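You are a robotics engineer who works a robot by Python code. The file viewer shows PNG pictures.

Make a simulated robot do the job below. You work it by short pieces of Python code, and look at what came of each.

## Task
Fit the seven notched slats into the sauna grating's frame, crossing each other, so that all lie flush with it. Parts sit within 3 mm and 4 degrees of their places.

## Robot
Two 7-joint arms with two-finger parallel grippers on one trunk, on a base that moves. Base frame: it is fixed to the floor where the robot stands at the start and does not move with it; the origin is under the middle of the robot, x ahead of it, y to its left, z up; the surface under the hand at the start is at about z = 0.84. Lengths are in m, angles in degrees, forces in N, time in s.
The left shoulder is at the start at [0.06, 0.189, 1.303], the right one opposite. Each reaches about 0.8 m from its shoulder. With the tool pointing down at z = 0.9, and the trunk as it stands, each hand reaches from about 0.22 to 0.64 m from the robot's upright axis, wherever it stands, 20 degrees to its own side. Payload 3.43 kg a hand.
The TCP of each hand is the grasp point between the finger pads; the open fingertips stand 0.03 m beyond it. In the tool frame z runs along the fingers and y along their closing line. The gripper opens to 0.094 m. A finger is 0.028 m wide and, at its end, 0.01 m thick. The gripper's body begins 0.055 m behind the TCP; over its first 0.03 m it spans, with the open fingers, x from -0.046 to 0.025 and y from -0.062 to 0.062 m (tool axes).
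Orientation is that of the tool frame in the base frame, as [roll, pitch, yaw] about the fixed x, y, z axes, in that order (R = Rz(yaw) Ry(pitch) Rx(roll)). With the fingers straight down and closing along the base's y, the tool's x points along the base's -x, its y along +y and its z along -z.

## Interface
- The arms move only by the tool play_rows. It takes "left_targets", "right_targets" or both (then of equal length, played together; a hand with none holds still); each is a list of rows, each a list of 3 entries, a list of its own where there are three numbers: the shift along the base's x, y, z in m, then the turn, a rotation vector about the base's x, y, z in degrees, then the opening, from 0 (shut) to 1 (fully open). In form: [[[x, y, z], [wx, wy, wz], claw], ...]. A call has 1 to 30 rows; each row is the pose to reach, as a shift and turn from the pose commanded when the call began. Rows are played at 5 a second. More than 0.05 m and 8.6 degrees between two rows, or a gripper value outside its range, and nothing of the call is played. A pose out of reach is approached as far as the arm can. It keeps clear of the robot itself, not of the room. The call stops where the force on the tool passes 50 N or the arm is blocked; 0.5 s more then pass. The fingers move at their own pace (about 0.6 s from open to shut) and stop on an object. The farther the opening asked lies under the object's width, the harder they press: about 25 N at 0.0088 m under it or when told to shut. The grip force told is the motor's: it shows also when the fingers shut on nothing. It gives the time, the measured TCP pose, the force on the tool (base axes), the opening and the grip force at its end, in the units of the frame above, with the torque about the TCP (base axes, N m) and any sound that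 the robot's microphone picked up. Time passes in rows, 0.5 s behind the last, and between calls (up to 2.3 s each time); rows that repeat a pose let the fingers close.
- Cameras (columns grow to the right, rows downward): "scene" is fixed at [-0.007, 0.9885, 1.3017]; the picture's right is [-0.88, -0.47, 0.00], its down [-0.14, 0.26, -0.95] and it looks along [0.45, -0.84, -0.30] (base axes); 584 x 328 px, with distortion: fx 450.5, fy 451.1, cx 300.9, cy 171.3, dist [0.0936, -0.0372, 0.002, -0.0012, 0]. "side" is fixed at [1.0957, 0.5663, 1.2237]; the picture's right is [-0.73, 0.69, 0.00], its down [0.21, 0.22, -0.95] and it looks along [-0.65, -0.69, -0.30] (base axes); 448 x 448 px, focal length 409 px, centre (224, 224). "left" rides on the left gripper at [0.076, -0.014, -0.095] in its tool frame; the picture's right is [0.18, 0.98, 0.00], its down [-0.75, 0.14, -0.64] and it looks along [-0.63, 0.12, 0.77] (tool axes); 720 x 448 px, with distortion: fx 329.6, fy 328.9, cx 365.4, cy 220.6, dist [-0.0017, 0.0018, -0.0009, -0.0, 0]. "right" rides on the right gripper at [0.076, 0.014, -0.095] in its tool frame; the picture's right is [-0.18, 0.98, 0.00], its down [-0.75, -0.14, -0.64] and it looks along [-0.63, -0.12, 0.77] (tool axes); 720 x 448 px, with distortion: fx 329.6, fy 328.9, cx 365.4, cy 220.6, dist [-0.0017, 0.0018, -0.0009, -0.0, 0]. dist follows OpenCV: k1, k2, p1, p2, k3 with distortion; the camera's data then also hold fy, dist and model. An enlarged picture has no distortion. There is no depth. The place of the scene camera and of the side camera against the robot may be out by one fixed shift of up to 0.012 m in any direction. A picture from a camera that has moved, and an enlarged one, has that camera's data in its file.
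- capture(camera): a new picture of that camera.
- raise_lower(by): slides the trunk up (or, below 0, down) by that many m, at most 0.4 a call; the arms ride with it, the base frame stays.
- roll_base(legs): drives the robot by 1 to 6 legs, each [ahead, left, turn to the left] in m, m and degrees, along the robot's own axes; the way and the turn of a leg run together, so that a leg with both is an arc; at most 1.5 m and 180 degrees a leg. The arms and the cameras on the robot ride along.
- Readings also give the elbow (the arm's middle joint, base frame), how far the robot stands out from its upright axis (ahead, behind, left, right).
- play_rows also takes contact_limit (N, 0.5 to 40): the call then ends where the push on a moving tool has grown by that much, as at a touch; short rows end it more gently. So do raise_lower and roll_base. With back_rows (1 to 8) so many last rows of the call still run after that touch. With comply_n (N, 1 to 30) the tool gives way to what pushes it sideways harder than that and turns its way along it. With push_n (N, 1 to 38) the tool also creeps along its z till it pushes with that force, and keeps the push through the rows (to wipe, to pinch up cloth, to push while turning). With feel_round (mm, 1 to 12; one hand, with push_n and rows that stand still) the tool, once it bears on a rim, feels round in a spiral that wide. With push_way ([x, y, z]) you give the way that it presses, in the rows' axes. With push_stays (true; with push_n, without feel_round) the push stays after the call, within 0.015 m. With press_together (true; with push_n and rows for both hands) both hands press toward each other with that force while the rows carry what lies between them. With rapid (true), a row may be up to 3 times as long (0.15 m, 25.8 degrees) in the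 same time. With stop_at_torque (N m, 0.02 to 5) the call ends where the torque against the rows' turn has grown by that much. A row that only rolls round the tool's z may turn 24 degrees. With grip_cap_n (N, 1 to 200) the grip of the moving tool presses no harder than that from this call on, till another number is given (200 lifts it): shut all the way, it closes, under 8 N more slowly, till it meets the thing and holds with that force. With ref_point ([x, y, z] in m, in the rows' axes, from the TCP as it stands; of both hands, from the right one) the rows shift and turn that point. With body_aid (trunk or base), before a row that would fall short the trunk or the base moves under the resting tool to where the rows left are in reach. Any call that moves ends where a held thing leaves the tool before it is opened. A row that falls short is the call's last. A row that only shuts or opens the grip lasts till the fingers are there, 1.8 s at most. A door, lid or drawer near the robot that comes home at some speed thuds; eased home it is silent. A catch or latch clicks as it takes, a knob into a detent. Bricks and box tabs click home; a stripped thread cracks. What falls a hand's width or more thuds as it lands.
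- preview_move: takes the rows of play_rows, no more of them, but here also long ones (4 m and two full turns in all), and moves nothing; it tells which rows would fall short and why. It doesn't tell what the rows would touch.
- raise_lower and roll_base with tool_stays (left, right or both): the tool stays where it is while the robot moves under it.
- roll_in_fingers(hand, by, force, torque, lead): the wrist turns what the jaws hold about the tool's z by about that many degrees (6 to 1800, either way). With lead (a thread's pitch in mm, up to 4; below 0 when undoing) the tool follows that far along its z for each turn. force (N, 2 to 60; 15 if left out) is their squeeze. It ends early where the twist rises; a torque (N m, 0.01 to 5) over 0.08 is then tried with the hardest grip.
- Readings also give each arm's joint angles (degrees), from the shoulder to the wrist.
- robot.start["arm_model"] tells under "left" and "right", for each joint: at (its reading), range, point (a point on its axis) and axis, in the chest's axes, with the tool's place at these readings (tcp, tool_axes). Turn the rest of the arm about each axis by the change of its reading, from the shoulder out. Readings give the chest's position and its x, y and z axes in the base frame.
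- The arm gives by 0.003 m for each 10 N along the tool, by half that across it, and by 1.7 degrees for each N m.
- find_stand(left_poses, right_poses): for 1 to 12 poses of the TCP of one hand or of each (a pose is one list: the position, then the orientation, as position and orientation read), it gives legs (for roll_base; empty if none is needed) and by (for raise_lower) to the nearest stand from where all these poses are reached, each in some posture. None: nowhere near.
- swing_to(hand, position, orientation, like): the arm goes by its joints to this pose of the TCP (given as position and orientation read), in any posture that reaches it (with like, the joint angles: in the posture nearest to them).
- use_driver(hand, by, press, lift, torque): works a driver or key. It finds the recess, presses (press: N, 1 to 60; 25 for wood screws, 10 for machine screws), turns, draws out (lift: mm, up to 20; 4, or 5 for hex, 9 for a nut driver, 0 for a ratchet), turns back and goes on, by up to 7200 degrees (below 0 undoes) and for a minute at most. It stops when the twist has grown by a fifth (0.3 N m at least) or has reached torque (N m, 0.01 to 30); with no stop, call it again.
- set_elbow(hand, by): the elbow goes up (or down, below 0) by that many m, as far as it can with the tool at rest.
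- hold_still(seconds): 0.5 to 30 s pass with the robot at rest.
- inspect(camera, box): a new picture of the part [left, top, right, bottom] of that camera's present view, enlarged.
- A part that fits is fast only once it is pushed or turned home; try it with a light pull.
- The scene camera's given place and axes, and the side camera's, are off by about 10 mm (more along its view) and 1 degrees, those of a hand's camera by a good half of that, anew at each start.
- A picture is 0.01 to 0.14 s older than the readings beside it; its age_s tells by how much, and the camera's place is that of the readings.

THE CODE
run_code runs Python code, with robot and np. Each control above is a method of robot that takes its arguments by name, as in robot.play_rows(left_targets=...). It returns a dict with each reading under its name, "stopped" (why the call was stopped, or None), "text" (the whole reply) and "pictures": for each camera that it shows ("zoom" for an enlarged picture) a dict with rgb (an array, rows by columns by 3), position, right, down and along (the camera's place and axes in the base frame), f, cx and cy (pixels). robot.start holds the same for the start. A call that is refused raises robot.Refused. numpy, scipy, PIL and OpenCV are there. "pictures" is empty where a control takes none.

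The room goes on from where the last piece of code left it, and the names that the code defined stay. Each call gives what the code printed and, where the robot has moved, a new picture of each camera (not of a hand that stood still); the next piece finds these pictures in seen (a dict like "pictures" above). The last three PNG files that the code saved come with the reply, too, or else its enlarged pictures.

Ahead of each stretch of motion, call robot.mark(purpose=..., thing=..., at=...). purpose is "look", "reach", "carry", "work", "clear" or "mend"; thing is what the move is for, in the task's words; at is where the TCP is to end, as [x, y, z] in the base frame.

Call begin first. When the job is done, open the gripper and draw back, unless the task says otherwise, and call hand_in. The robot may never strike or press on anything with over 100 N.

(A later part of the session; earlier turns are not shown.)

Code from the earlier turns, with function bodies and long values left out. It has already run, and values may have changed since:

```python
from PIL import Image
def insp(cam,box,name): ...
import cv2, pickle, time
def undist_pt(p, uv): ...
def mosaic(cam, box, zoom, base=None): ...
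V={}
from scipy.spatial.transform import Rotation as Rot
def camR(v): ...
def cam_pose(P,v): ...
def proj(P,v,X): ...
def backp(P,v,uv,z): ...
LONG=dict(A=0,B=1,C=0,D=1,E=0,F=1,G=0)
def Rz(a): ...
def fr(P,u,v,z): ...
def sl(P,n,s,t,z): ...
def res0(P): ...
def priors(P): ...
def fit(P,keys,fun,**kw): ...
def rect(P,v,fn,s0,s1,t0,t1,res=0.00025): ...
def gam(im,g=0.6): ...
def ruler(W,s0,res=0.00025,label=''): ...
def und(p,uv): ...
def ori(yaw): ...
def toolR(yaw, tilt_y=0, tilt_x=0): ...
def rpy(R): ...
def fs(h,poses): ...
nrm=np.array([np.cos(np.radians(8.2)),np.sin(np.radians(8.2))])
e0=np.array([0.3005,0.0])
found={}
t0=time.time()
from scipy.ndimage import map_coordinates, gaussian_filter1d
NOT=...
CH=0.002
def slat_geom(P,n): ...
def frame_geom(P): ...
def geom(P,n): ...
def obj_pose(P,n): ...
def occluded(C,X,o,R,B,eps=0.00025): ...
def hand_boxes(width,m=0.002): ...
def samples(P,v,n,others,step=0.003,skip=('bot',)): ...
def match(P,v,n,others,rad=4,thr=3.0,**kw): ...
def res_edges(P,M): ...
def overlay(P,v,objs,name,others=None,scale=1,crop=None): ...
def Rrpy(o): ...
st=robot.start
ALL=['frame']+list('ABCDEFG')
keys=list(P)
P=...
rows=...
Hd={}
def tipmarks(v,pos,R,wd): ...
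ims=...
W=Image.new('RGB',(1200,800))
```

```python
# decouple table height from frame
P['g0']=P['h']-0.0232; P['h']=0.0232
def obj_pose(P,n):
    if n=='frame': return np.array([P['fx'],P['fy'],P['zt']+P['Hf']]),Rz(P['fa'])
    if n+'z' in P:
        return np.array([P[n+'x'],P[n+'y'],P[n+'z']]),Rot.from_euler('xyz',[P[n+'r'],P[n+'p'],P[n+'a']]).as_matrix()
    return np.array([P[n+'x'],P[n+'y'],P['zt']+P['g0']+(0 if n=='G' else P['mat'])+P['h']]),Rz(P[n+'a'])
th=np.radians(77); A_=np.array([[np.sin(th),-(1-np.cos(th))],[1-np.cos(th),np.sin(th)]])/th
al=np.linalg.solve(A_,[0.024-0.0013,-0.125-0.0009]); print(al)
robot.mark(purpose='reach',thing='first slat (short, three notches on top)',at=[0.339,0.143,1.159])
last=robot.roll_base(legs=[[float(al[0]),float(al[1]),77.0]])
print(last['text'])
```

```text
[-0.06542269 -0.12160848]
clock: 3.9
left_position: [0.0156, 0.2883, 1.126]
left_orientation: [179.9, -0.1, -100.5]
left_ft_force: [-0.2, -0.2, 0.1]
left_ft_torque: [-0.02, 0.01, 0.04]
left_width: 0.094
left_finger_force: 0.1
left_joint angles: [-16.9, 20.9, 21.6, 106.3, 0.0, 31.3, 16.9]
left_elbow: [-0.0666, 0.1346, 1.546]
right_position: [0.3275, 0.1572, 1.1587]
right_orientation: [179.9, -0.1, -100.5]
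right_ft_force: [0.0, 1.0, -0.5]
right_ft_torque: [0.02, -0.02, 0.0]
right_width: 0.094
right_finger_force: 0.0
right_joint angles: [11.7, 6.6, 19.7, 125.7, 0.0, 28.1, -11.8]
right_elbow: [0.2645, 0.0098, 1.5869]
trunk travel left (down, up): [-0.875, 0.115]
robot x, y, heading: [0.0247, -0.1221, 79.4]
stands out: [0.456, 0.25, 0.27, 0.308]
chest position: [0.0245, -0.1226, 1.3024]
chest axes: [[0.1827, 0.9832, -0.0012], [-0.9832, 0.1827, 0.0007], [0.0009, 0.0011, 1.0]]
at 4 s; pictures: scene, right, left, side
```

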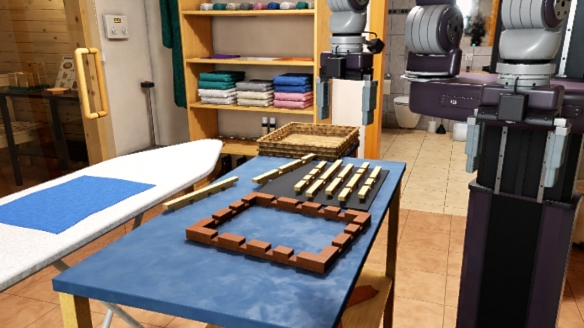

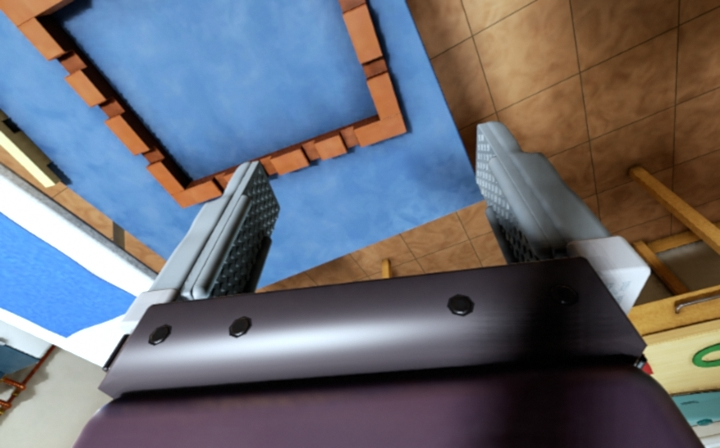

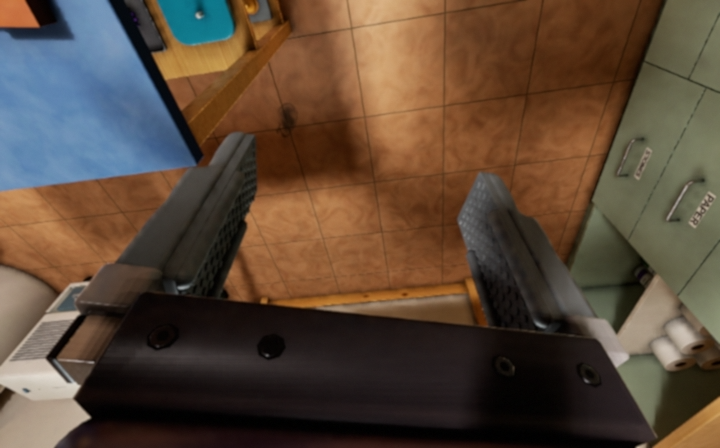

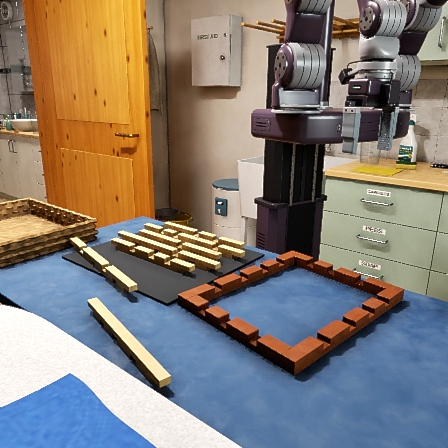

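```python
def cam_pose(P,v):
    c=v['cam']
    if 'R0' not in v: v['R0']=camR(v)
    R=v['R0']
    dt=np.array([P[c+'_t%d'%i] for i in range(3)]); dr=np.array([P[c+'_r%d'%i] for i in range(3)])
    C,R=v['position']+R@dt, R@Rot.from_rotvec(dr).as_matrix()
    k=v.get('off')
    if k:
        Q=Rot.from_rotvec([P[k+'_a%d'%i] for i in range(3)]).as_matrix()
        C=C+np.array([P[k+'_d%d'%i] for i in range(3)]); R=Q@R
    return C,R
OFF={}
def add_off(P,name,sd=0.0004,sa=0.001):
    V[name]['off']='o'+name; OFF['o'+name]=(np.ones(3)*sd,np.ones(3)*sa)
    for i in range(3): P['o%s_d%d'%(name,i)]=0.;P['o%s_a%d'%(name,i)]=0.
def priors(P):
    r=[]
    for c,st_,sr in [('scene',.009,.012),('side',.009,.012),('left',.0035,.007),('right',.0035,.007)]:
        for i in range(3): r+=[P[c+'_t%d'%i]/st_,P[c+'_r%d'%i]/sr]
    for k,(sd,sa) in OFF.items():
        for i in range(3): r+=[P[k+'_d%d'%i]/sd[i],P[k+'_a%d'%i]/sa[i]]
    return r
def pose_of(r,h='right'): return np.array(r[h+'_position'],float),Rrpy(r[h+'_orientation']),r[h+'_width']
def handview(name,box,r,zoom=3):
    v=mosaic('right',box,zoom); v['hands']=[pose_of(r)]; V[name]=v; return v
handview('right1',[0,0,450,230],last)
add_off(P,'right0',sd=np.array([.002,.002,.0004]),sa=np.array([.001,.001,.004])); add_off(P,'left0',sd=np.array([.002,.002,.0004]),sa=np.array([.001,.001,.004])); add_off(P,'right1')
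def uvbox(cam,pts,m=6):
    p=dict(robot.start['pictures'][cam]); p['cam']=cam
    C,R=cam_pose(P,p); q=(np.atleast_2d(pts)-C)@R
    K=np.array([[p['f'],0,p['cx']],[0,p.get('fy',p['f']),p['cy']],[0,0,1]])
    uv=cv2.projectPoints(q,np.zeros(3),np.zeros(3),K,np.array(p.get('dist',np.zeros(5)),float))[0].reshape(-1,2)
    H,W=p['rgb'].shape[:2]
    return [int(max(0,uv[:,0].min()-m)),int(max(0,uv[:,1].min()-m)),int(min(W,uv[:,0].max()+m)),int(min(H,uv[:,1].max()+m))]
def tipview(r):
    pos,R,wd=pose_of(r); out={}
    pts=np.array([pos+R@np.array([a*.014,b*(wd/2+.012),c]) for a in(-1,1) for b in(-1,1) for c in(0.03,-0.02)])
    for cam in('scene','side'): out[cam]=mosaic(cam,uvbox(cam,pts),6)
    return out
tv1=tipview(last); r1=last
overlay(P,V['right1'],ALL,'ov1')
ims=[tipmarks(tv1[c],*pose_of(last)) for c in tv1]
W=Image.new('RGB',(1200,460))
for im,xy in zip(ims,[(0,0),(650,0)]): W.paste(Image.fromarray(im),xy)
W.save('tips.png')
```

```text
at 4 s; pictures: ov1.png, tips.png
```

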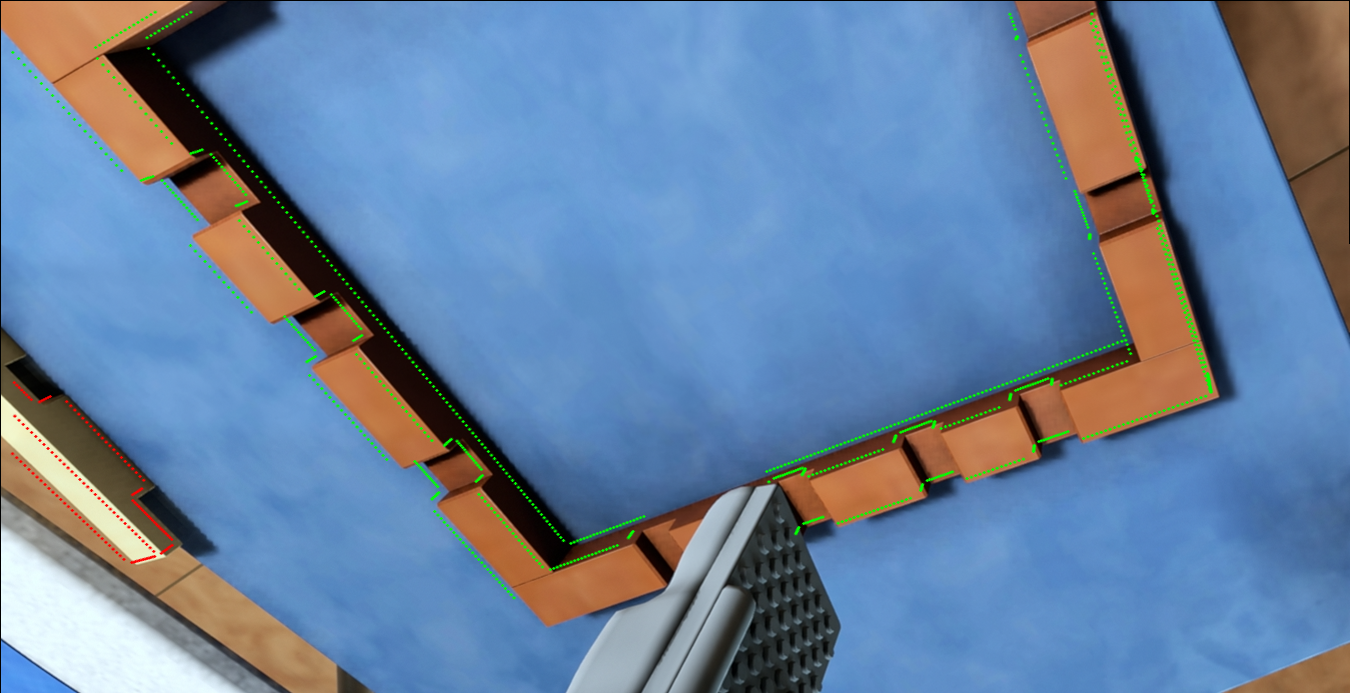

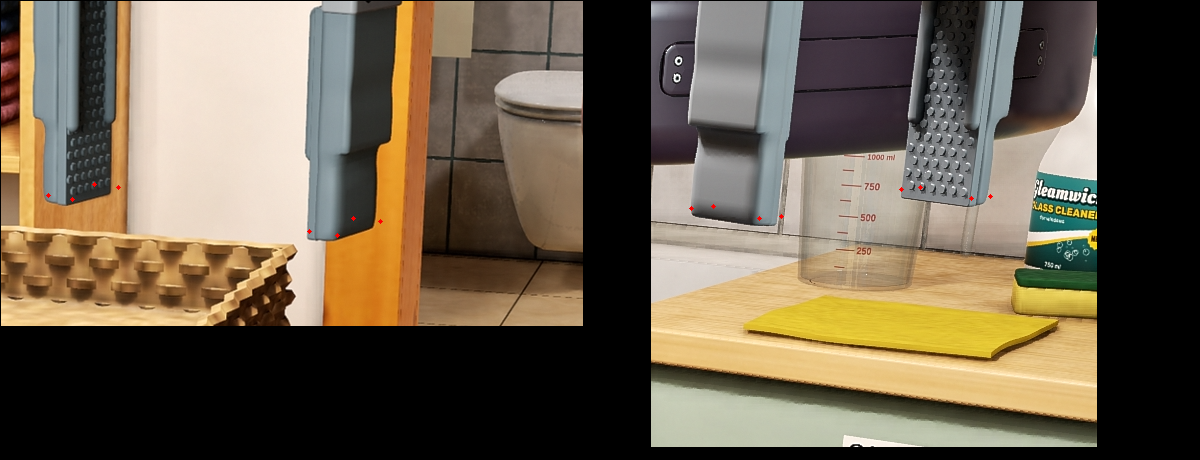

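```python
TIP=[]
def addtip(v,pose,off,sig=1.5):
    X=pose[0]+pose[1]@np.array([0,0,0.03]); TIP.append((v,X,proj(P,v,X)[0]+np.array(off),sig))
addtip(Hd['side_r0'],pose_of(st),(-3.7,5.5),3); addtip(Hd['side_l0'],pose_of(st,'left'),(0,6.5),3)
addtip(Hd['scene_r0'],pose_of(st),(-5,3.5),3); addtip(Hd['scene_l0'],pose_of(st,'left'),(-5,4),3)
addtip(tv1['scene'],pose_of(r1),(-4,5.5)); addtip(tv1['side'],pose_of(r1),(0,8))
def res_tip(P): return np.concatenate([(proj(P,v,X)[0]-uv)/s for v,X,uv,s in TIP])
# coarse: corners in right1
cF=[(1,1,'o',(548,627)),(-1,1,'o',(1218,397)),(1,-1,'i',(105,55)),(1,1,'i',(552,570)),(-1,1,'i',(1139,361))]
def res_c(Q):
    return np.concatenate([proj(Q,V['right1'],fr(Q,a*(Q['Lx']/2-(io=='i')*Q['wf']),b*(Q['Ly']/2-(io=='i')*Q['wf']),Q['Hf']))[0]-np.array(uv)-.5 for a,b,io,uv in cF])
def robust(r,c=0.5): return np.sign(r)*np.sqrt(2*c*c*(np.sqrt(1+(r/c)**2)-1))
def allmatch(P,rad,views=None):
    return [m for vw in (views or V) for n in V[vw].get('objs',ALL) for m in [match(P,V[vw],n,V[vw].get('objs',ALL),rad=rad,step=0.004,skip=('bot',) if vw not in('scene','side') or n in 'ABCD' else ())] if m and len(m['idx'])]
WE=1.0
M=allmatch(P,2.5,['scene','side','left0','right0'])
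keys=list(P)
P,s=fit(P,keys,lambda Q:np.concatenate([robust(res_edges(Q,M))*WE,res_c(Q),res_tip(Q),priors(Q)]),max_nfev=8)
for rad in (3,2.5):
    M=allmatch(P,rad)
    P,s=fit(P,keys,lambda Q:np.concatenate([robust(res_edges(Q,M))*WE,res_tip(Q),priors(Q)]),max_nfev=8)
    r=res_edges(P,M); print(len(r),'mad',1.48*np.median(np.abs(r)))
def show(P,s=None,keys=None):
    sd=dict(zip(keys,np.sqrt(np.diag(np.linalg.inv(s.jac.T@s.jac))))) if s is not None else {}
    print(' | '.join('%s %.1f%s'%(k,P[k]*1000,'±%.1f'%(sd[k]*1000) if k in sd else '') for k in (keys or P)))
show(P,s,keys); print(res_tip(P).round(1))
```

```text
7910 mad 0.23088378445124866
7931 mad 0.22972285294486156
scene_t0 -3.0±2.2 | scene_r0 -1.0±0.1 | scene_t1 -1.3±0.5 | scene_r1 12.4±2.1 | scene_t2 -3.5±2.8 | scene_r2 6.6±0.7 | side_t0 -0.5±2.2 | side_r0 3.1±0.1 | side_t1 -9.1±0.6 | side_r1 -3.6±2.1 | side_t2 6.7±2.5 | side_r2 -10.9±0.7 | left_t0 -1.0±1.8 | left_r0 -5.2±1.1 | left_t1 -3.7±1.4 | left_r1 0.3±2.6 | left_t2 0.2±1.2 | left_r2 3.4±3.0 | right_t0 -1.7±0.6 | right_r0 7.6±0.8 | right_t1 3.5±0.6 | right_r1 -10.0±1.6 | right_t2 -4.6±0.6 | right_r2 -9.4±1.9 | zt 842.3±0.9 | mat 7.9±0.1 | Hf 23.5±0.1 | wf 25.9±0.1 | Lx 351.2±1.1 | Ly 281.5±0.8 | fx 495.1±0.6 | fy 124.3±0.6 | fa -4.9±2.2 | w 18.1±0.1 | h 23.4±0.1 | Ls 281.4±0.8 | Ll 351.3±1.1 | Ax 405.3±0.9 | Ay -261.4±1.2 | Aa 1710.9±2.2 | Bx 451.8±0.9 | By -254.8±1.2 | Ba 1710.9±2.2 | Cx 498.2±0.9 | Cy -248.3±1.3 | Ca 1710.9±2.2 | Dx 544.7±1.0 | Dy -241.8±1.3 | Da 1711.0±2.2 | Ex 591.1±1.1 | Ey -235.2±1.3 | Ea 1711.2±2.2 | Fx 703.3±1.3 | Fy -272.9±1.6 | Fa 1480.6±2.2 | Gx 812.5±1.5 | Gy 24.9±1.2 | Ga 1464.9±2.2 | X1 -103.8±0.3 | X2 -47.9±0.2 | X3 17.9±0.1 | X4 93.8±0.3 | Y1 -69.9±0.2 | Y2 -14.0±0.1 | Y3 56.0±0.2 | nw 19.3±0.1 | nd 12.0±0.0 | su 12.2±0.1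 | sd 11.3±0.0 | se 26.5±0.1 | g0 -2.9±0.1 | oright0_d0 0.9±1.0 | oright0_a0 -0.3±0.8 | oright0_d1 1.3±1.3 | oright0_a1 0.5±0.8 | oright0_d2 -0.1±0.3 | oright0_a2 -1.1±1.1 | oleft0_d0 -0.8±1.7 | oleft0_a0 0.1±1.0 | oleft0_d1 -0.5±1.7 | oleft0_a1 -0.1±1.0 | oleft0_d2 -0.0±0.4 | oleft0_a2 -0.8±3.5 | oright1_d0 0.1±0.4 | oright1_a0 0.2±0.8 | oright1_d1 -0.1±0.4 | oright1_a1 -0.0±0.8 | oright1_d2 0.2±0.3 | oright1_a2 0.1±1.0
[ 0.5 -0.1 -0.1  0.1 -0.3  0.3  0.2  0.5 -0.2  0.3 -0.3 -0.9]
at 4 s; pictures: none, as the robot has not moved
```

```python
CMD=dict(p=pose_of(last)[0],R=pose_of(last)[1],g=1.0)
LOG=[]
def sm(u): u=np.clip(u,0,1); return u*u*(3-2*u)
def make_rows(fn,vmax=0.044,wmax=8.2,ramp=2.5,nmin=1):
    us=np.linspace(0,1,401); S_=[fn(u) for u in us]
    p=np.array([s[0] for s in S_]); Rr=Rot.from_matrix(np.array([s[1] for s in S_]))
    dp=np.linalg.norm(np.diff(p,axis=0),axis=1); da=np.degrees((Rr[1:]*Rr[:-1].inv()).magnitude())
    vm=np.array([s[3] if len(s)>3 else vmax for s in S_])[1:]
    c=np.concatenate([[0],np.cumsum(np.maximum(np.maximum(dp/vm,da/wmax),1e-9))]); L=c[-1]
    N=max(nmin,int(np.ceil(L+ramp))) if L>ramp else max(nmin,int(np.ceil(2*np.sqrt(L*ramp))))
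    t=np.linspace(0,N,2001); rp=min(ramp,N/2); vel=np.minimum(1,np.minimum(t,N-t)/rp); d=np.concatenate([[0],np.cumsum((vel[1:]+vel[:-1]))]); d*=L/d[-1]
    return [fn(float(np.interp(np.interp(k,t,d),c,us)))[:3] for k in range(1,N+1)]
def to_rows(poses):
    return [[[float(a) for a in p-CMD['p']],[float(a) for a in Rot.from_matrix(R@CMD['R'].T).as_rotvec(degrees=True)],float(g)] for p,R,g in poses]
def brief(r):
    print('t',r['clock'],'stopped',r['stopped'],'pos',r['right_position'],'ori',r['right_orientation'],'F',r['right_ft_force'],'T',r['right_ft_torque'],'w',r['right_width'],'grip',r['right_finger_force'],'q',r['right_joint angles'])
    known=('clock','left_','right_','trunk travel','robot x','stands out','chest ')
    ex=[l for l in r['text'].split('\n') if not l.startswith(known)]
    if ex: print('   ',ex)
    p,R,_=pose_of(r); print('    meas-cmd mm',((p-CMD['p'])*1000).round(1),'deg',Rot.from_matrix(R@CMD['R'].T).as_rotvec(degrees=True).round(2))
def play(poses,**kw):
    global last
    r=robot.play_rows(right_targets=to_rows(poses),**kw); last=r; LOG.append(r)
    if r['stopped']:
        CMD.update(p=pose_of(r)[0],R=pose_of(r)[1],g=poses[-1][2])
    else: CMD.update(p=np.array(poses[-1][0]),R=poses[-1][1],g=poses[-1][2])
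    brief(r); return r
def preview(poses): print(len(poses),'rows:',robot.preview_move(right_targets=to_rows(poses))['text'][:600])
def bez(pts,u):
    pts=[np.array(p,float) for p in pts]
    while len(pts)>1: pts=[a+(b-a)*u for a,b in zip(pts[:-1],pts[1:])]
    return pts[0]
def turn_fn(R0,R1,yaw_hint):
    """from R0 to R1, going about the vertical by about yaw_hint degrees"""
    Y=Rz(np.radians(yaw_hint)); rest=Rot.from_matrix(R1@(Y@R0).T).as_rotvec()
    return lambda u: Rot.from_rotvec(rest*u).as_matrix()@Rz(np.radians(yaw_hint)*u)@R0
def yaw_of(R): return np.degrees(np.arctan2(-R[1,0],-R[0,0]))
GS=dict(A=0.017,C=-0.017,E=-0.017,G=0.017,B=-0.015,D=0.015,F=0.015)
DEPTH=0.016; OPEN=0.36
def grasp_pose(n,yaw_near):
    o,R=obj_pose(P,n); a=np.degrees(P[n+'a']); yaw=a+180*round((yaw_near-a)/180)
    return o+R@np.array([GS[n],0,0])+np.array([0,0,0.03-DEPTH]),toolR(yaw),yaw
gp,gR,gy=grasp_pose('E',-82); print(gp,gy)
hov=gp+[0,0,0.05]; p0=CMD['p'].copy(); tf=turn_fn(CMD['R'],gR,gy-79.5)
poses=make_rows(lambda u:(bez([p0,p0+[0.14,-0.12,-0.06],hov+[0,0.02,0.11],hov],u),tf(u),1+(OPEN-1)*sm(u*1.3)))
preview(poses)
```

```text
[ 0.59351759 -0.25201288  0.88469725] -81.95759243981124
23 rows: every row is in reach
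at 4 s; pictures: scene, side
```

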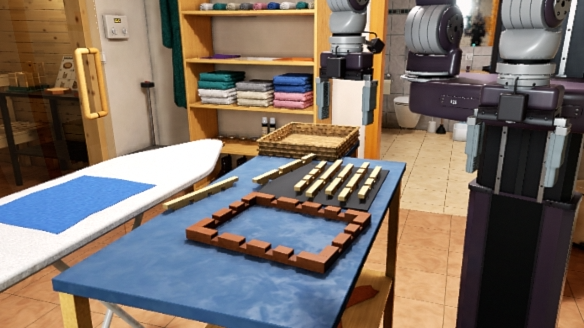

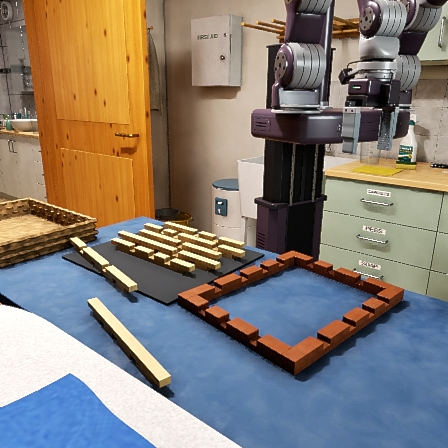

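```python
robot.mark(purpose='reach',thing='first slat (short, three notches on top)',at=[float(a) for a in gp])
play(poses)
handview('right2',[0,0,720,290],last,zoom=2.5)
add_off(P,'right2'); tv2=tipview(last); r2=last
overlay(P,V['right2'],ALL,'ov1')
ims=[tipmarks(tv2[c],*pose_of(last)) for c in tv2]
W=Image.new('RGB',(1200,460))
for im,xy in zip(ims,[(0,0),(650,0)]): W.paste(Image.fromarray(im),xy)
W.save('tips.png')
```

```text
t 9.4 stopped None pos [0.5911, -0.2532, 0.9361] ori [-179.7, -0.1, 98.3] F [0.2, -0.3, -0.4] T [-0.02, 0.02, 0.0] w 0.0337 grip 0.0 q [101.9, 54.1, 25.0, 84.4, -0.2, 16.8, 59.5]
    ["right joints allow a turn about the tool's z of: [110.0, -230.0]"]
    meas-cmd mm [-2.4 -1.2  1.4] deg [0.06 0.31 0.26]
at 9 s; pictures: scene, right, side, ov1.png, tips.png
```

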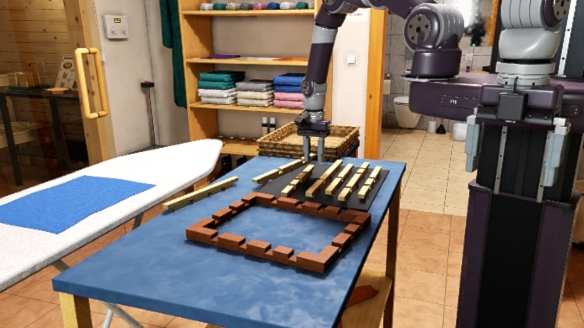

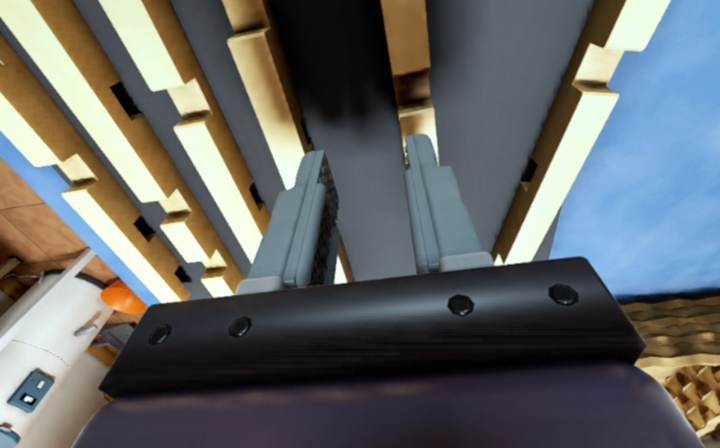

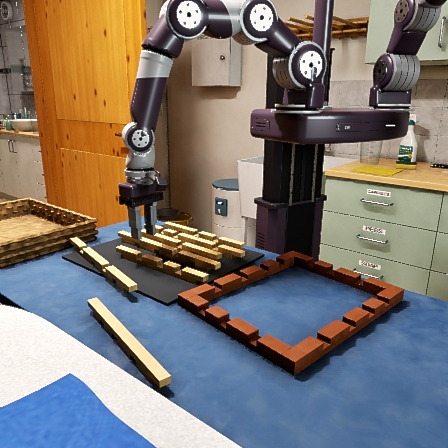

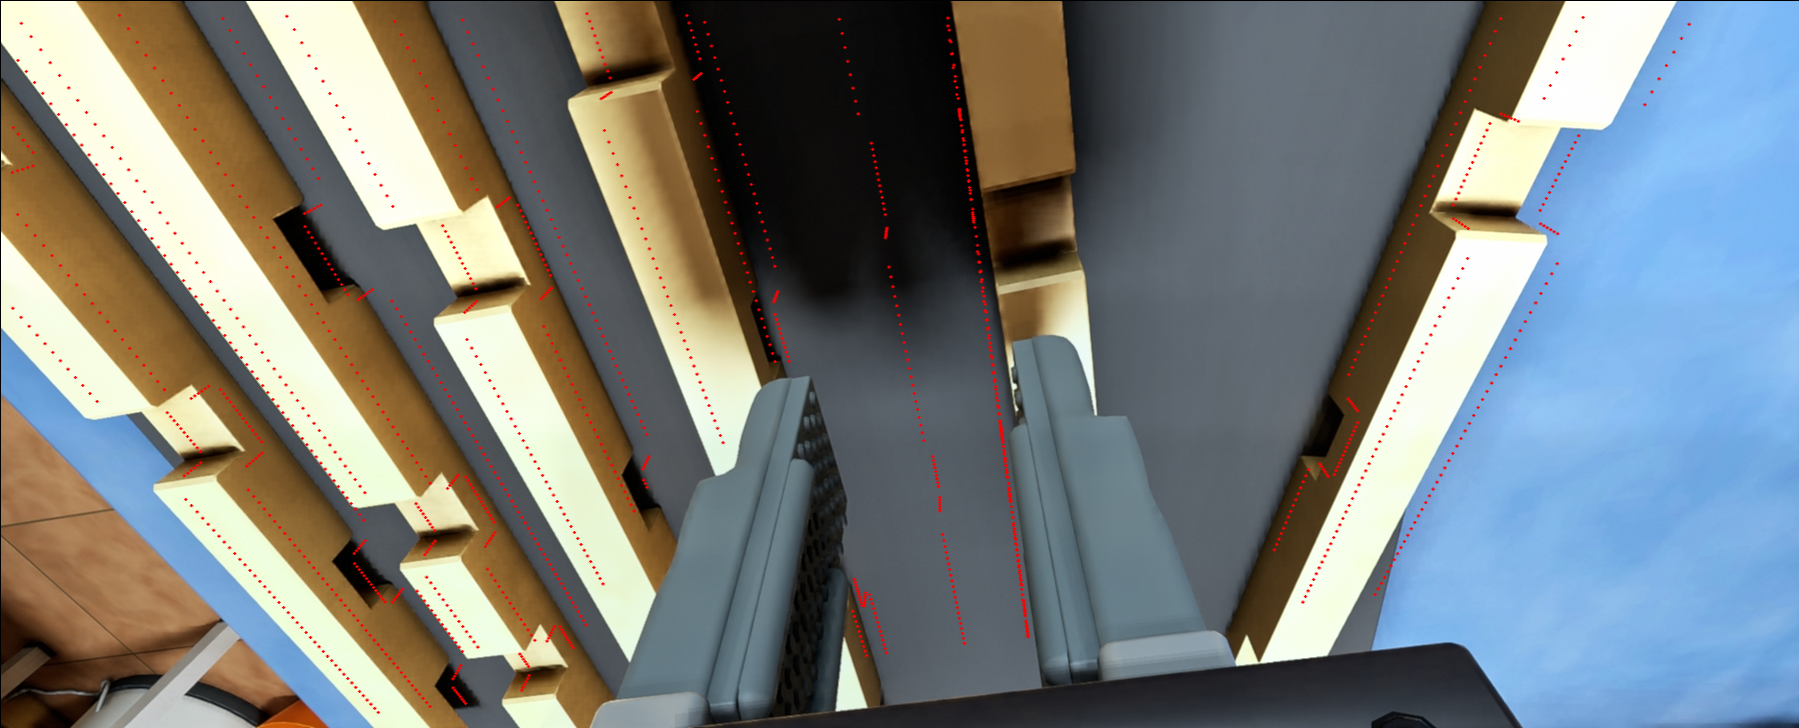

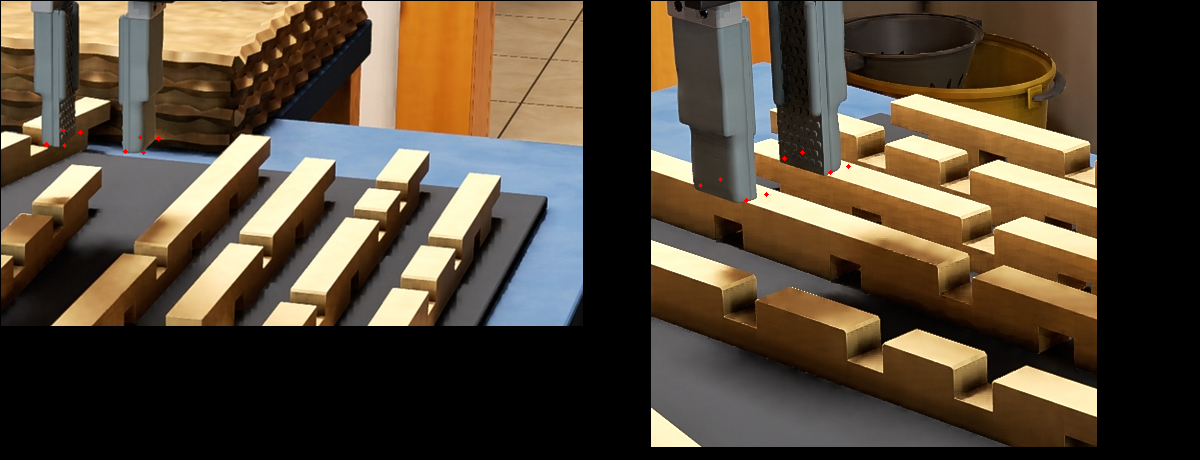

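```python
def fixed_views(pts,tag,r,zoom=6,m=6):
    out=[]
    for cam in('scene','side'):
        v=mosaic(cam,uvbox(cam,pts,m),zoom); v['hands']=[pose_of(r)]; v['name']=cam+tag; out.append(v)
    return out
sc=mosaic('scene',[150,140,400,285],6); sd_=mosaic('side',[55,210,415,400],6)
for v in (sc,sd_): v['hands']=[pose_of(last)]
overlay(P,sc,ALL,'ov1'); overlay(P,sd_,ALL,'ov2',crop=[0,0,1500,800])
```

```text
at 9 s; pictures: ov1.png, ov2.png
```

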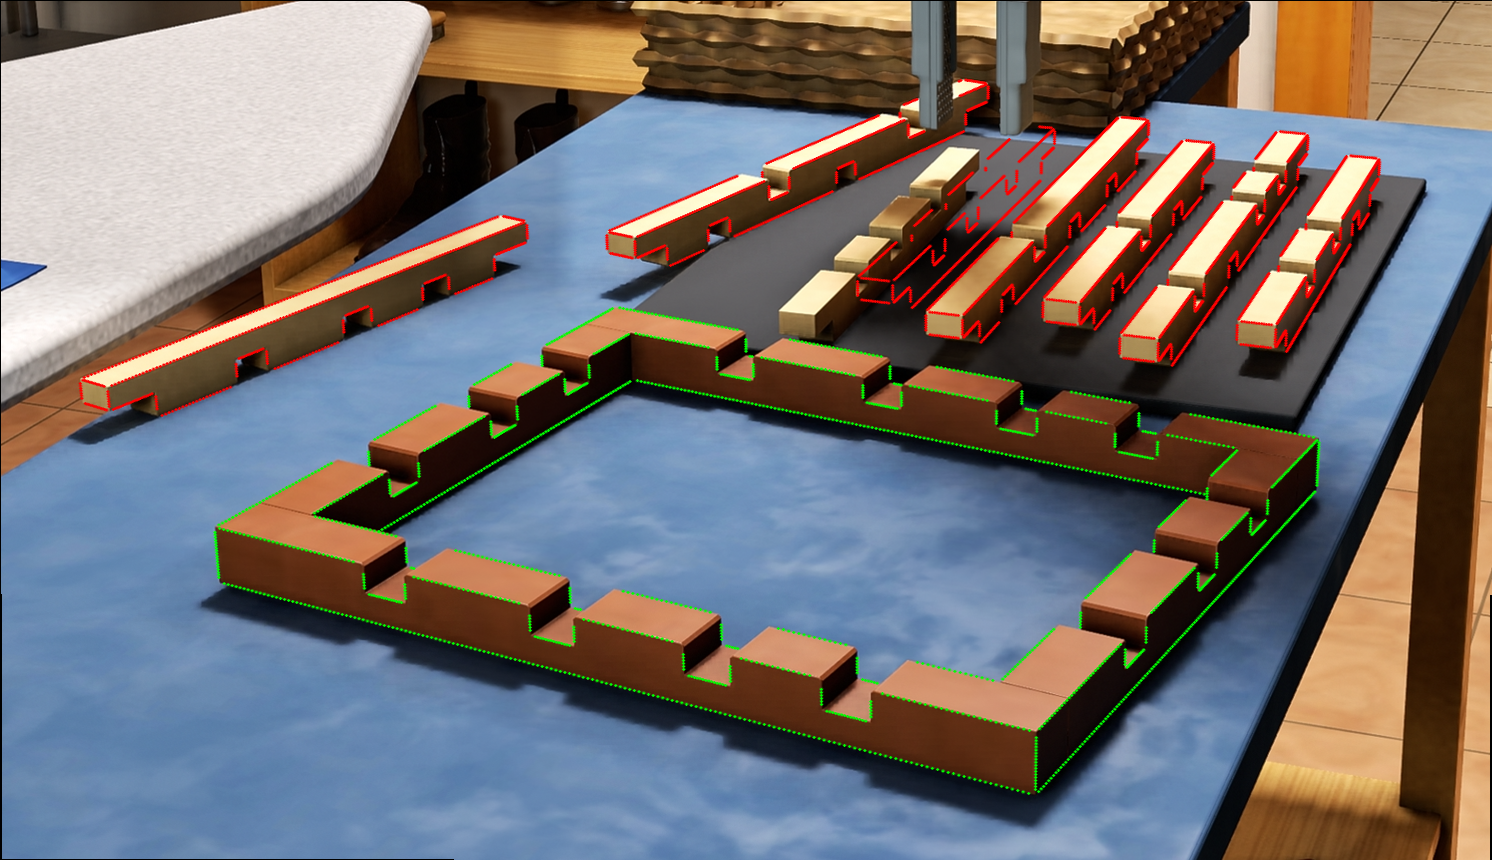

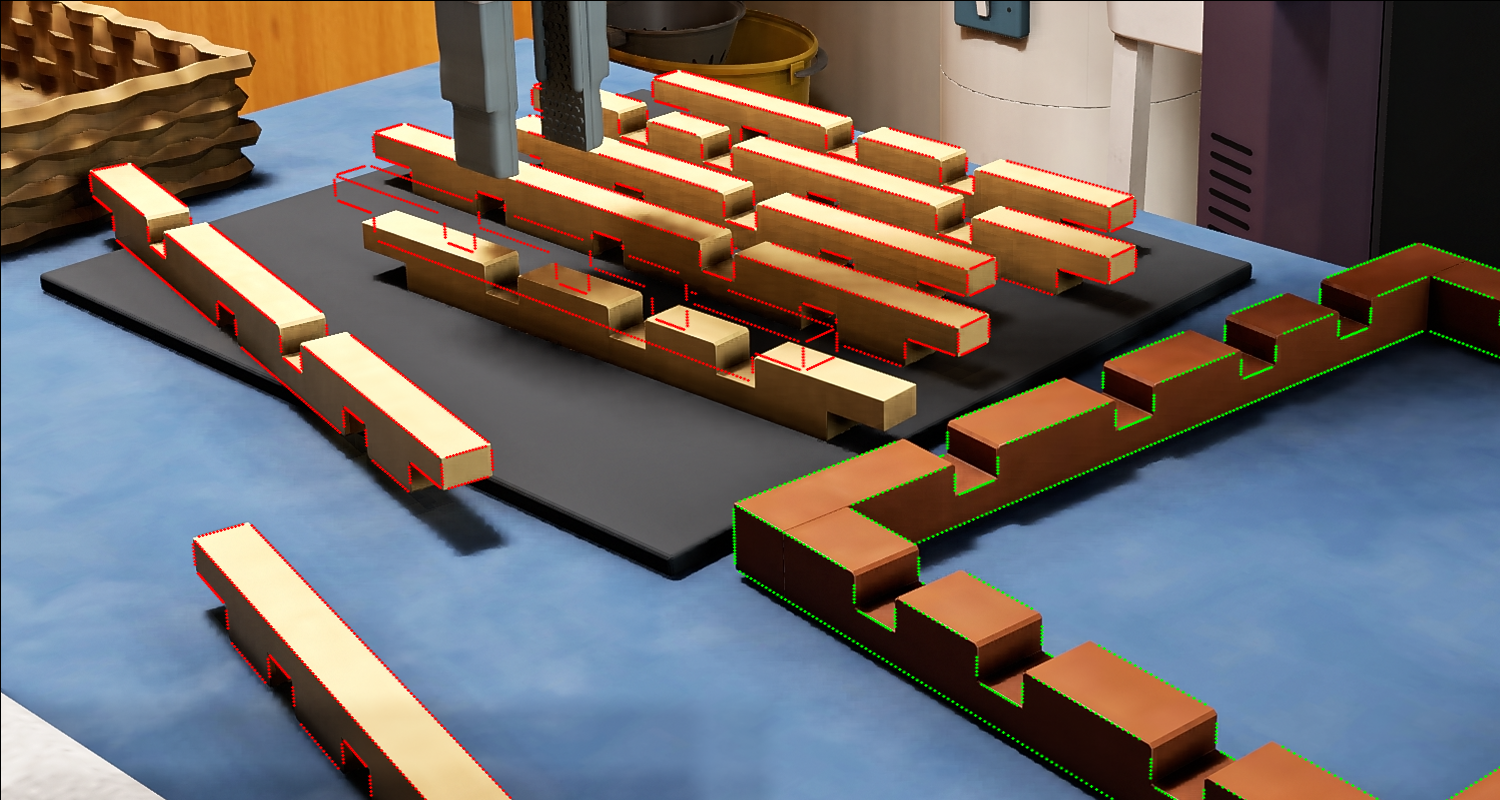

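```python
def init_from_corners(P,n,obs):
    def f(Q):
        o,R=obj_pose(Q,n); L=Q['Ll'] if LONG[n[0]] else Q['Ls']; r=[]
        for v,uvs in obs:
            for (e,xs),uv in zip([(1,1),(1,-1),(-1,1),(-1,-1)],uvs):
                if uv: r+=list(proj(Q,v,o+R@np.array([e*L/2,-xs*Q['w']/2,0]))[0]-np.array(uv)-.5)
        return r
    Q,s=fit(P,[n+'x',n+'y',n+'a'],f); print('corner rms',np.std(s.fun)); return Q
for k in 'xya': P['E2'+k]=P['E'+k]
P=init_from_corners(P,'E2',[(sc,[(779,311),(815,316),(948,147),(979,150)]),(sd_,[(884,396),(916,384),(362,221),(395,211)])])
NOW=['frame','A','B','C','D','E2','F','G']
V['scene2']=sc;V['side2']=sd_
for k in('scene2','side2','right2'): V[k]['objs']=NOW
P['oright2_d0']=0.004
ok_=['oright2_d%d'%i for i in range(3)]+['oright2_a%d'%i for i in range(3)]
for rad in (14,9,5,3):
    M=allmatch(P,rad,['right2'])
    P,s=fit(P,ok_,lambda Q:robust(res_edges(Q,M),rad/4),max_nfev=10); r=res_edges(P,M); print(len(r),1.48*np.median(np.abs(r))); show(P,None,ok_)
overlay(P,V['right2'],NOW,'ov1')
```

```text
corner rms 1.3235713729940461
474 0.3135530925357643
oright2_d0 4.1 | oright2_d1 -0.3 | oright2_d2 -1.2 | oright2_a0 -2.0 | oright2_a1 -3.2 | oright2_a2 -1.5
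475 0.25955361686834383
oright2_d0 4.2 | oright2_d1 -0.4 | oright2_d2 -1.2 | oright2_a0 -1.5 | oright2_a1 -2.7 | oright2_a2 -1.4
474 0.25406655542880247
oright2_d0 4.2 | oright2_d1 -0.5 | oright2_d2 -1.2 | oright2_a0 -1.4 | oright2_a1 -2.8 | oright2_a2 -1.6
469 0.24302810655575957
oright2_d0 4.2 | oright2_d1 -0.5 | oright2_d2 -1.2 | oright2_a0 -1.4 | oright2_a1 -2.8 | oright2_a2 -1.6
at 9 s; pictures: ov1.png
```

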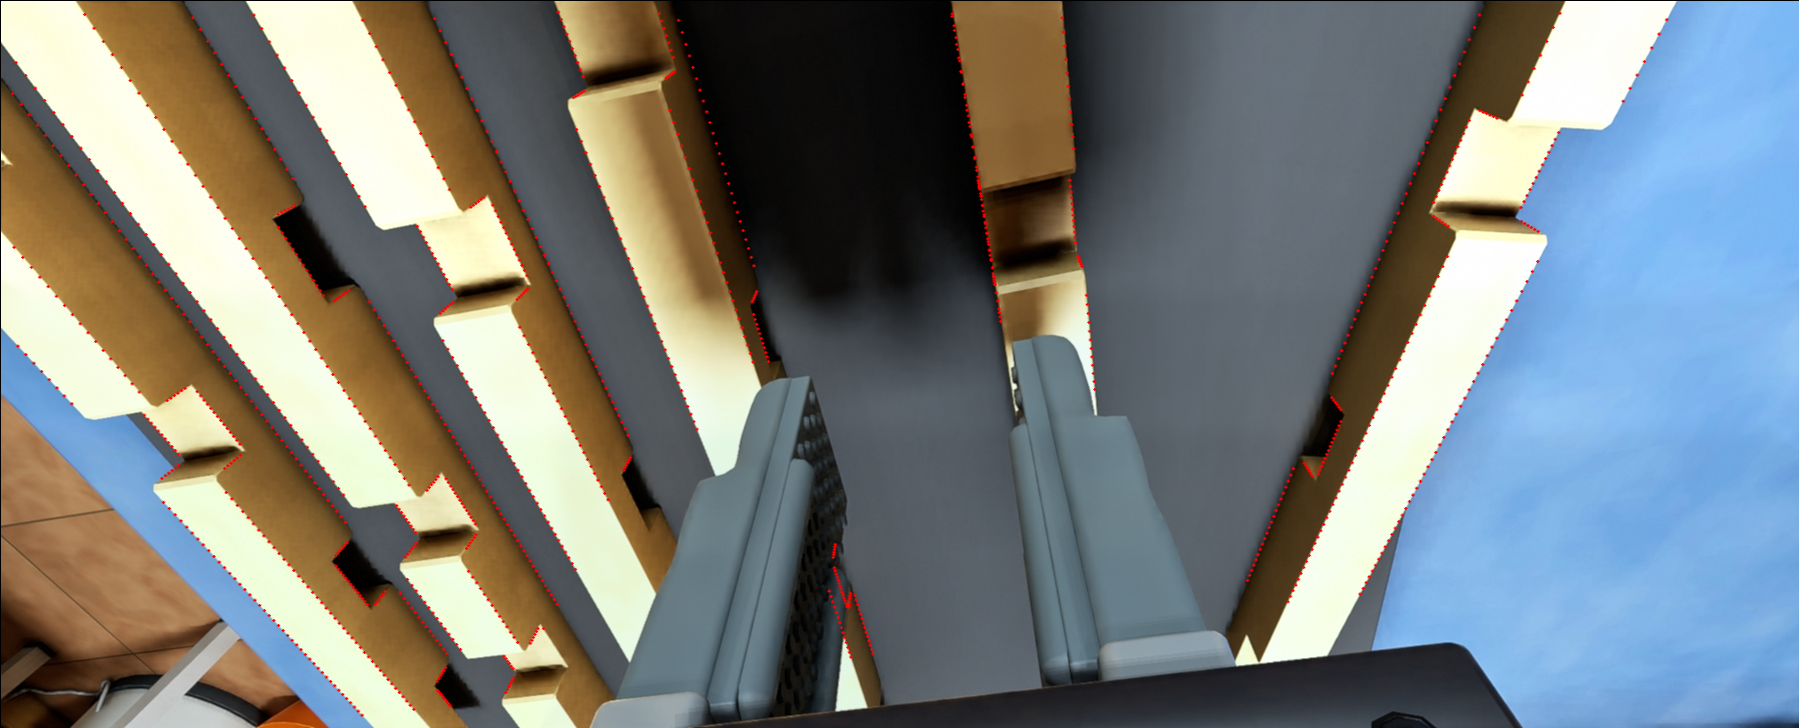

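```python
addtip(tv2['scene'],pose_of(r2),(-4,1.0)); addtip(tv2['side'],pose_of(r2),(-7.5,2.0))
for k in ('oright1','oright2'): OFF[k]=(np.ones(3)*0.0007,np.ones(3)*0.0012)
keys=list(P)
for rad in (3,):
    M=allmatch(P,rad)
    P,s=fit(P,keys,lambda Q:np.concatenate([robust(res_edges(Q,M))*WE,res_tip(Q),priors(Q)]),max_nfev=10)
    r=res_edges(P,M); print(len(r),'mad',1.48*np.median(np.abs(r)))
show(P,s,keys); print(res_tip(P).round(1))
print(last['text'])
```

```text
12735 mad 0.2388452560067747
scene_t0 -4.4±1.6 | scene_r0 -1.1±0.1 | scene_t1 -1.8±0.3 | scene_r1 14.8±1.4 | scene_t2 0.9±1.4 | scene_r2 7.3±0.5 | side_t0 -1.2±1.4 | side_r0 3.1±0.1 | side_t1 -10.0±0.3 | side_r1 -1.1±1.4 | side_t2 11.5±1.1 | side_r2 -10.2±0.4 | left_t0 -0.8±1.8 | left_r0 -5.4±1.1 | left_t1 -4.4±1.4 | left_r1 -0.8±2.5 | left_t2 0.4±1.2 | left_r2 4.9±2.9 | right_t0 -0.5±0.5 | right_r0 7.4±0.7 | right_t1 2.8±0.6 | right_r1 -11.6±1.2 | right_t2 -4.1±0.5 | right_r2 -6.5±1.3 | zt 843.5±0.4 | mat 7.9±0.0 | Hf 23.4±0.0 | wf 25.7±0.0 | Lx 349.6±0.5 | Ly 280.2±0.4 | fx 493.9±0.4 | fy 123.8±0.4 | fa -7.4±1.4 | w 18.0±0.0 | h 23.3±0.0 | Ls 280.1±0.4 | Ll 349.7±0.5 | Ax 403.6±0.4 | Ay -259.9±0.5 | Aa 1708.4±1.5 | Bx 449.8±0.4 | By -253.4±0.5 | Ba 1708.4±1.5 | Cx 496.1±0.4 | Cy -247.0±0.5 | Ca 1708.5±1.5 | Dx 542.4±0.4 | Dy -240.6±0.5 | Da 1708.6±1.5 | Ex 588.6±0.4 | Ey -234.2±0.6 | Ea 1708.7±1.5 | Fx 700.2±0.5 | Fy -272.0±0.7 | Fa 1478.1±1.5 | Gx 809.7±0.6 | Gy 24.1±0.7 | Ga 1462.3±1.5 | X1 -103.4±0.1 | X2 -47.7±0.1 | X3 17.8±0.1 | X4 93.4±0.1 | Y1 -69.5±0.1 | Y2 -13.9±0.0 | Y3 55.8±0.1 | nw 19.2±0.0 | nd 11.9±0.0 | su 12.2±0.0 | sd 11.3±0.0 | se 26.4±0.1 | g0 -2.9±0.1 | oright0_d0 -0.2±0.9 | oright0_a0 -0.7±0.7 | oright0_d1 1.7±0.8 | oright0_a1 0.7±0.7 | oright0_d2 -0.1±0.3 | oright0_a2 -0.2±0.9 | oleft0_d0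 -1.0±1.7 | oleft0_a0 0.1±1.0 | oleft0_d1 -0.4±1.7 | oleft0_a1 -0.1±1.0 | oleft0_d2 -0.0±0.4 | oleft0_a2 -1.4±3.5 | oright1_d0 0.9±0.6 | oright1_a0 -0.2±0.8 | oright1_d1 -0.2±0.6 | oright1_a1 -0.6±0.7 | oright1_d2 0.3±0.4 | oright1_a2 0.9±0.9 | oright2_d0 0.7±0.6 | oright2_a0 -0.5±0.8 | oright2_d1 0.1±0.6 | oright2_a1 -1.4±0.7 | oright2_d2 0.1±0.4 | oright2_a2 -0.9±0.9 | E2x 603.9±0.4 | E2y -175.5±0.5 | E2a 1740.6±1.5
[-1.1 -0.2 -0.6  0.3 -0.9  0.  -0.5  0.5 -1.   0.2 -0.2 -0.9  0.3 -0.3
  0.5  0.6]
clock: 9.4
left_position: [0.0155, 0.2883, 1.1257]
left_orientation: [179.9, -0.1, -100.6]
left_ft_force: [0.1, 0.1, 0.3]
left_ft_torque: [0.01, -0.03, -0.04]
left_width: 0.094
left_finger_force: 0.2
left_joint angles: [-16.7, 20.9, 21.6, 106.3, 0.0, 31.3, 16.7]
left_elbow: [-0.0646, 0.1337, 1.5446]
right_position: [0.5911, -0.2532, 0.9361]
right_orientation: [-179.7, -0.1, 98.3]
right_ft_force: [0.2, -0.3, -0.4]
right_ft_torque: [-0.02, 0.02, 0.0]
right_width: 0.0337
right_finger_force: 0.0
right_joint angles: [101.9, 54.1, 25.0, 84.4, -0.2, 16.8, 59.5]
right_elbow: [0.4916, -0.211, 1.3905]
right joints allow a turn about the tool's z of: [110.0, -230.0]
trunk travel left (down, up): [-0.875, 0.115]
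robot x, y, heading: [0.0247, -0.1221, 79.3]
stands out: [0.455, 0.25, 0.268, 0.636]
chest position: [0.0278, -0.1248, 1.3029]
chest axes: [[0.1833, 0.9831, -0.0002], [-0.9831, 0.1833, 0.0017], [0.0017, -0.0001, 1.0]]
at 9 s; pictures: none, as the robot has not moved
```

```python
def rebase():
    p,R,_=pose_of(last); CMD.update(p=p,R=R)
def grasp_pose(n,yaw_near):
    o,R=obj_pose(P,n); a=np.degrees(P[n+'a']); yaw=a+180*round((yaw_near-a)/180)
    return o+R@np.array([GS[n[0]],0,0])+np.array([0,0,0.03-DEPTH]),toolR(yaw),yaw
rebase()
gp,gR,gy=grasp_pose('E2',-82); gp=gp-np.array([0.0007,0,0]); print(gp,gy)
p0=CMD['p'].copy(); tf=turn_fn(CMD['R'],gR,0)
poses=make_rows(lambda u:(bez([p0,gp+[0,-0.01,0.055],gp+[0,0,0.045],gp+[0,0,0.03],gp],u),tf(sm(u*2)),OPEN),vmax=0.018,ramp=2)
poses+=[(gp,gR,OPEN),(gp,gR,0.0),(gp,gR,0.0)]
print(len(poses))
robot.mark(purpose='reach',thing='first slat (short, three notches on top)',at=[float(a) for a in gp])
play(poses);
```

```text
[ 0.60602658 -0.19230143  0.88577041] -80.27138052997255
11
t 12.0 stopped None pos [0.6089, -0.1913, 0.8848] ori [180.0, 0.3, 99.3] F [-1.0, -0.8, -0.2] T [0.04, 0.0, 0.01] w 0.0167 grip 24.8 q [92.6, 62.4, 26.0, 78.4, -1.1, 12.9, 68.7]
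    ["right joints allow a turn about the tool's z of: [100.0, -240.0]"]
    meas-cmd mm [ 2.9  1.  -1. ] deg [-0.3  -0.05 -0.43]
at 12 s; pictures: scene, right, side
```

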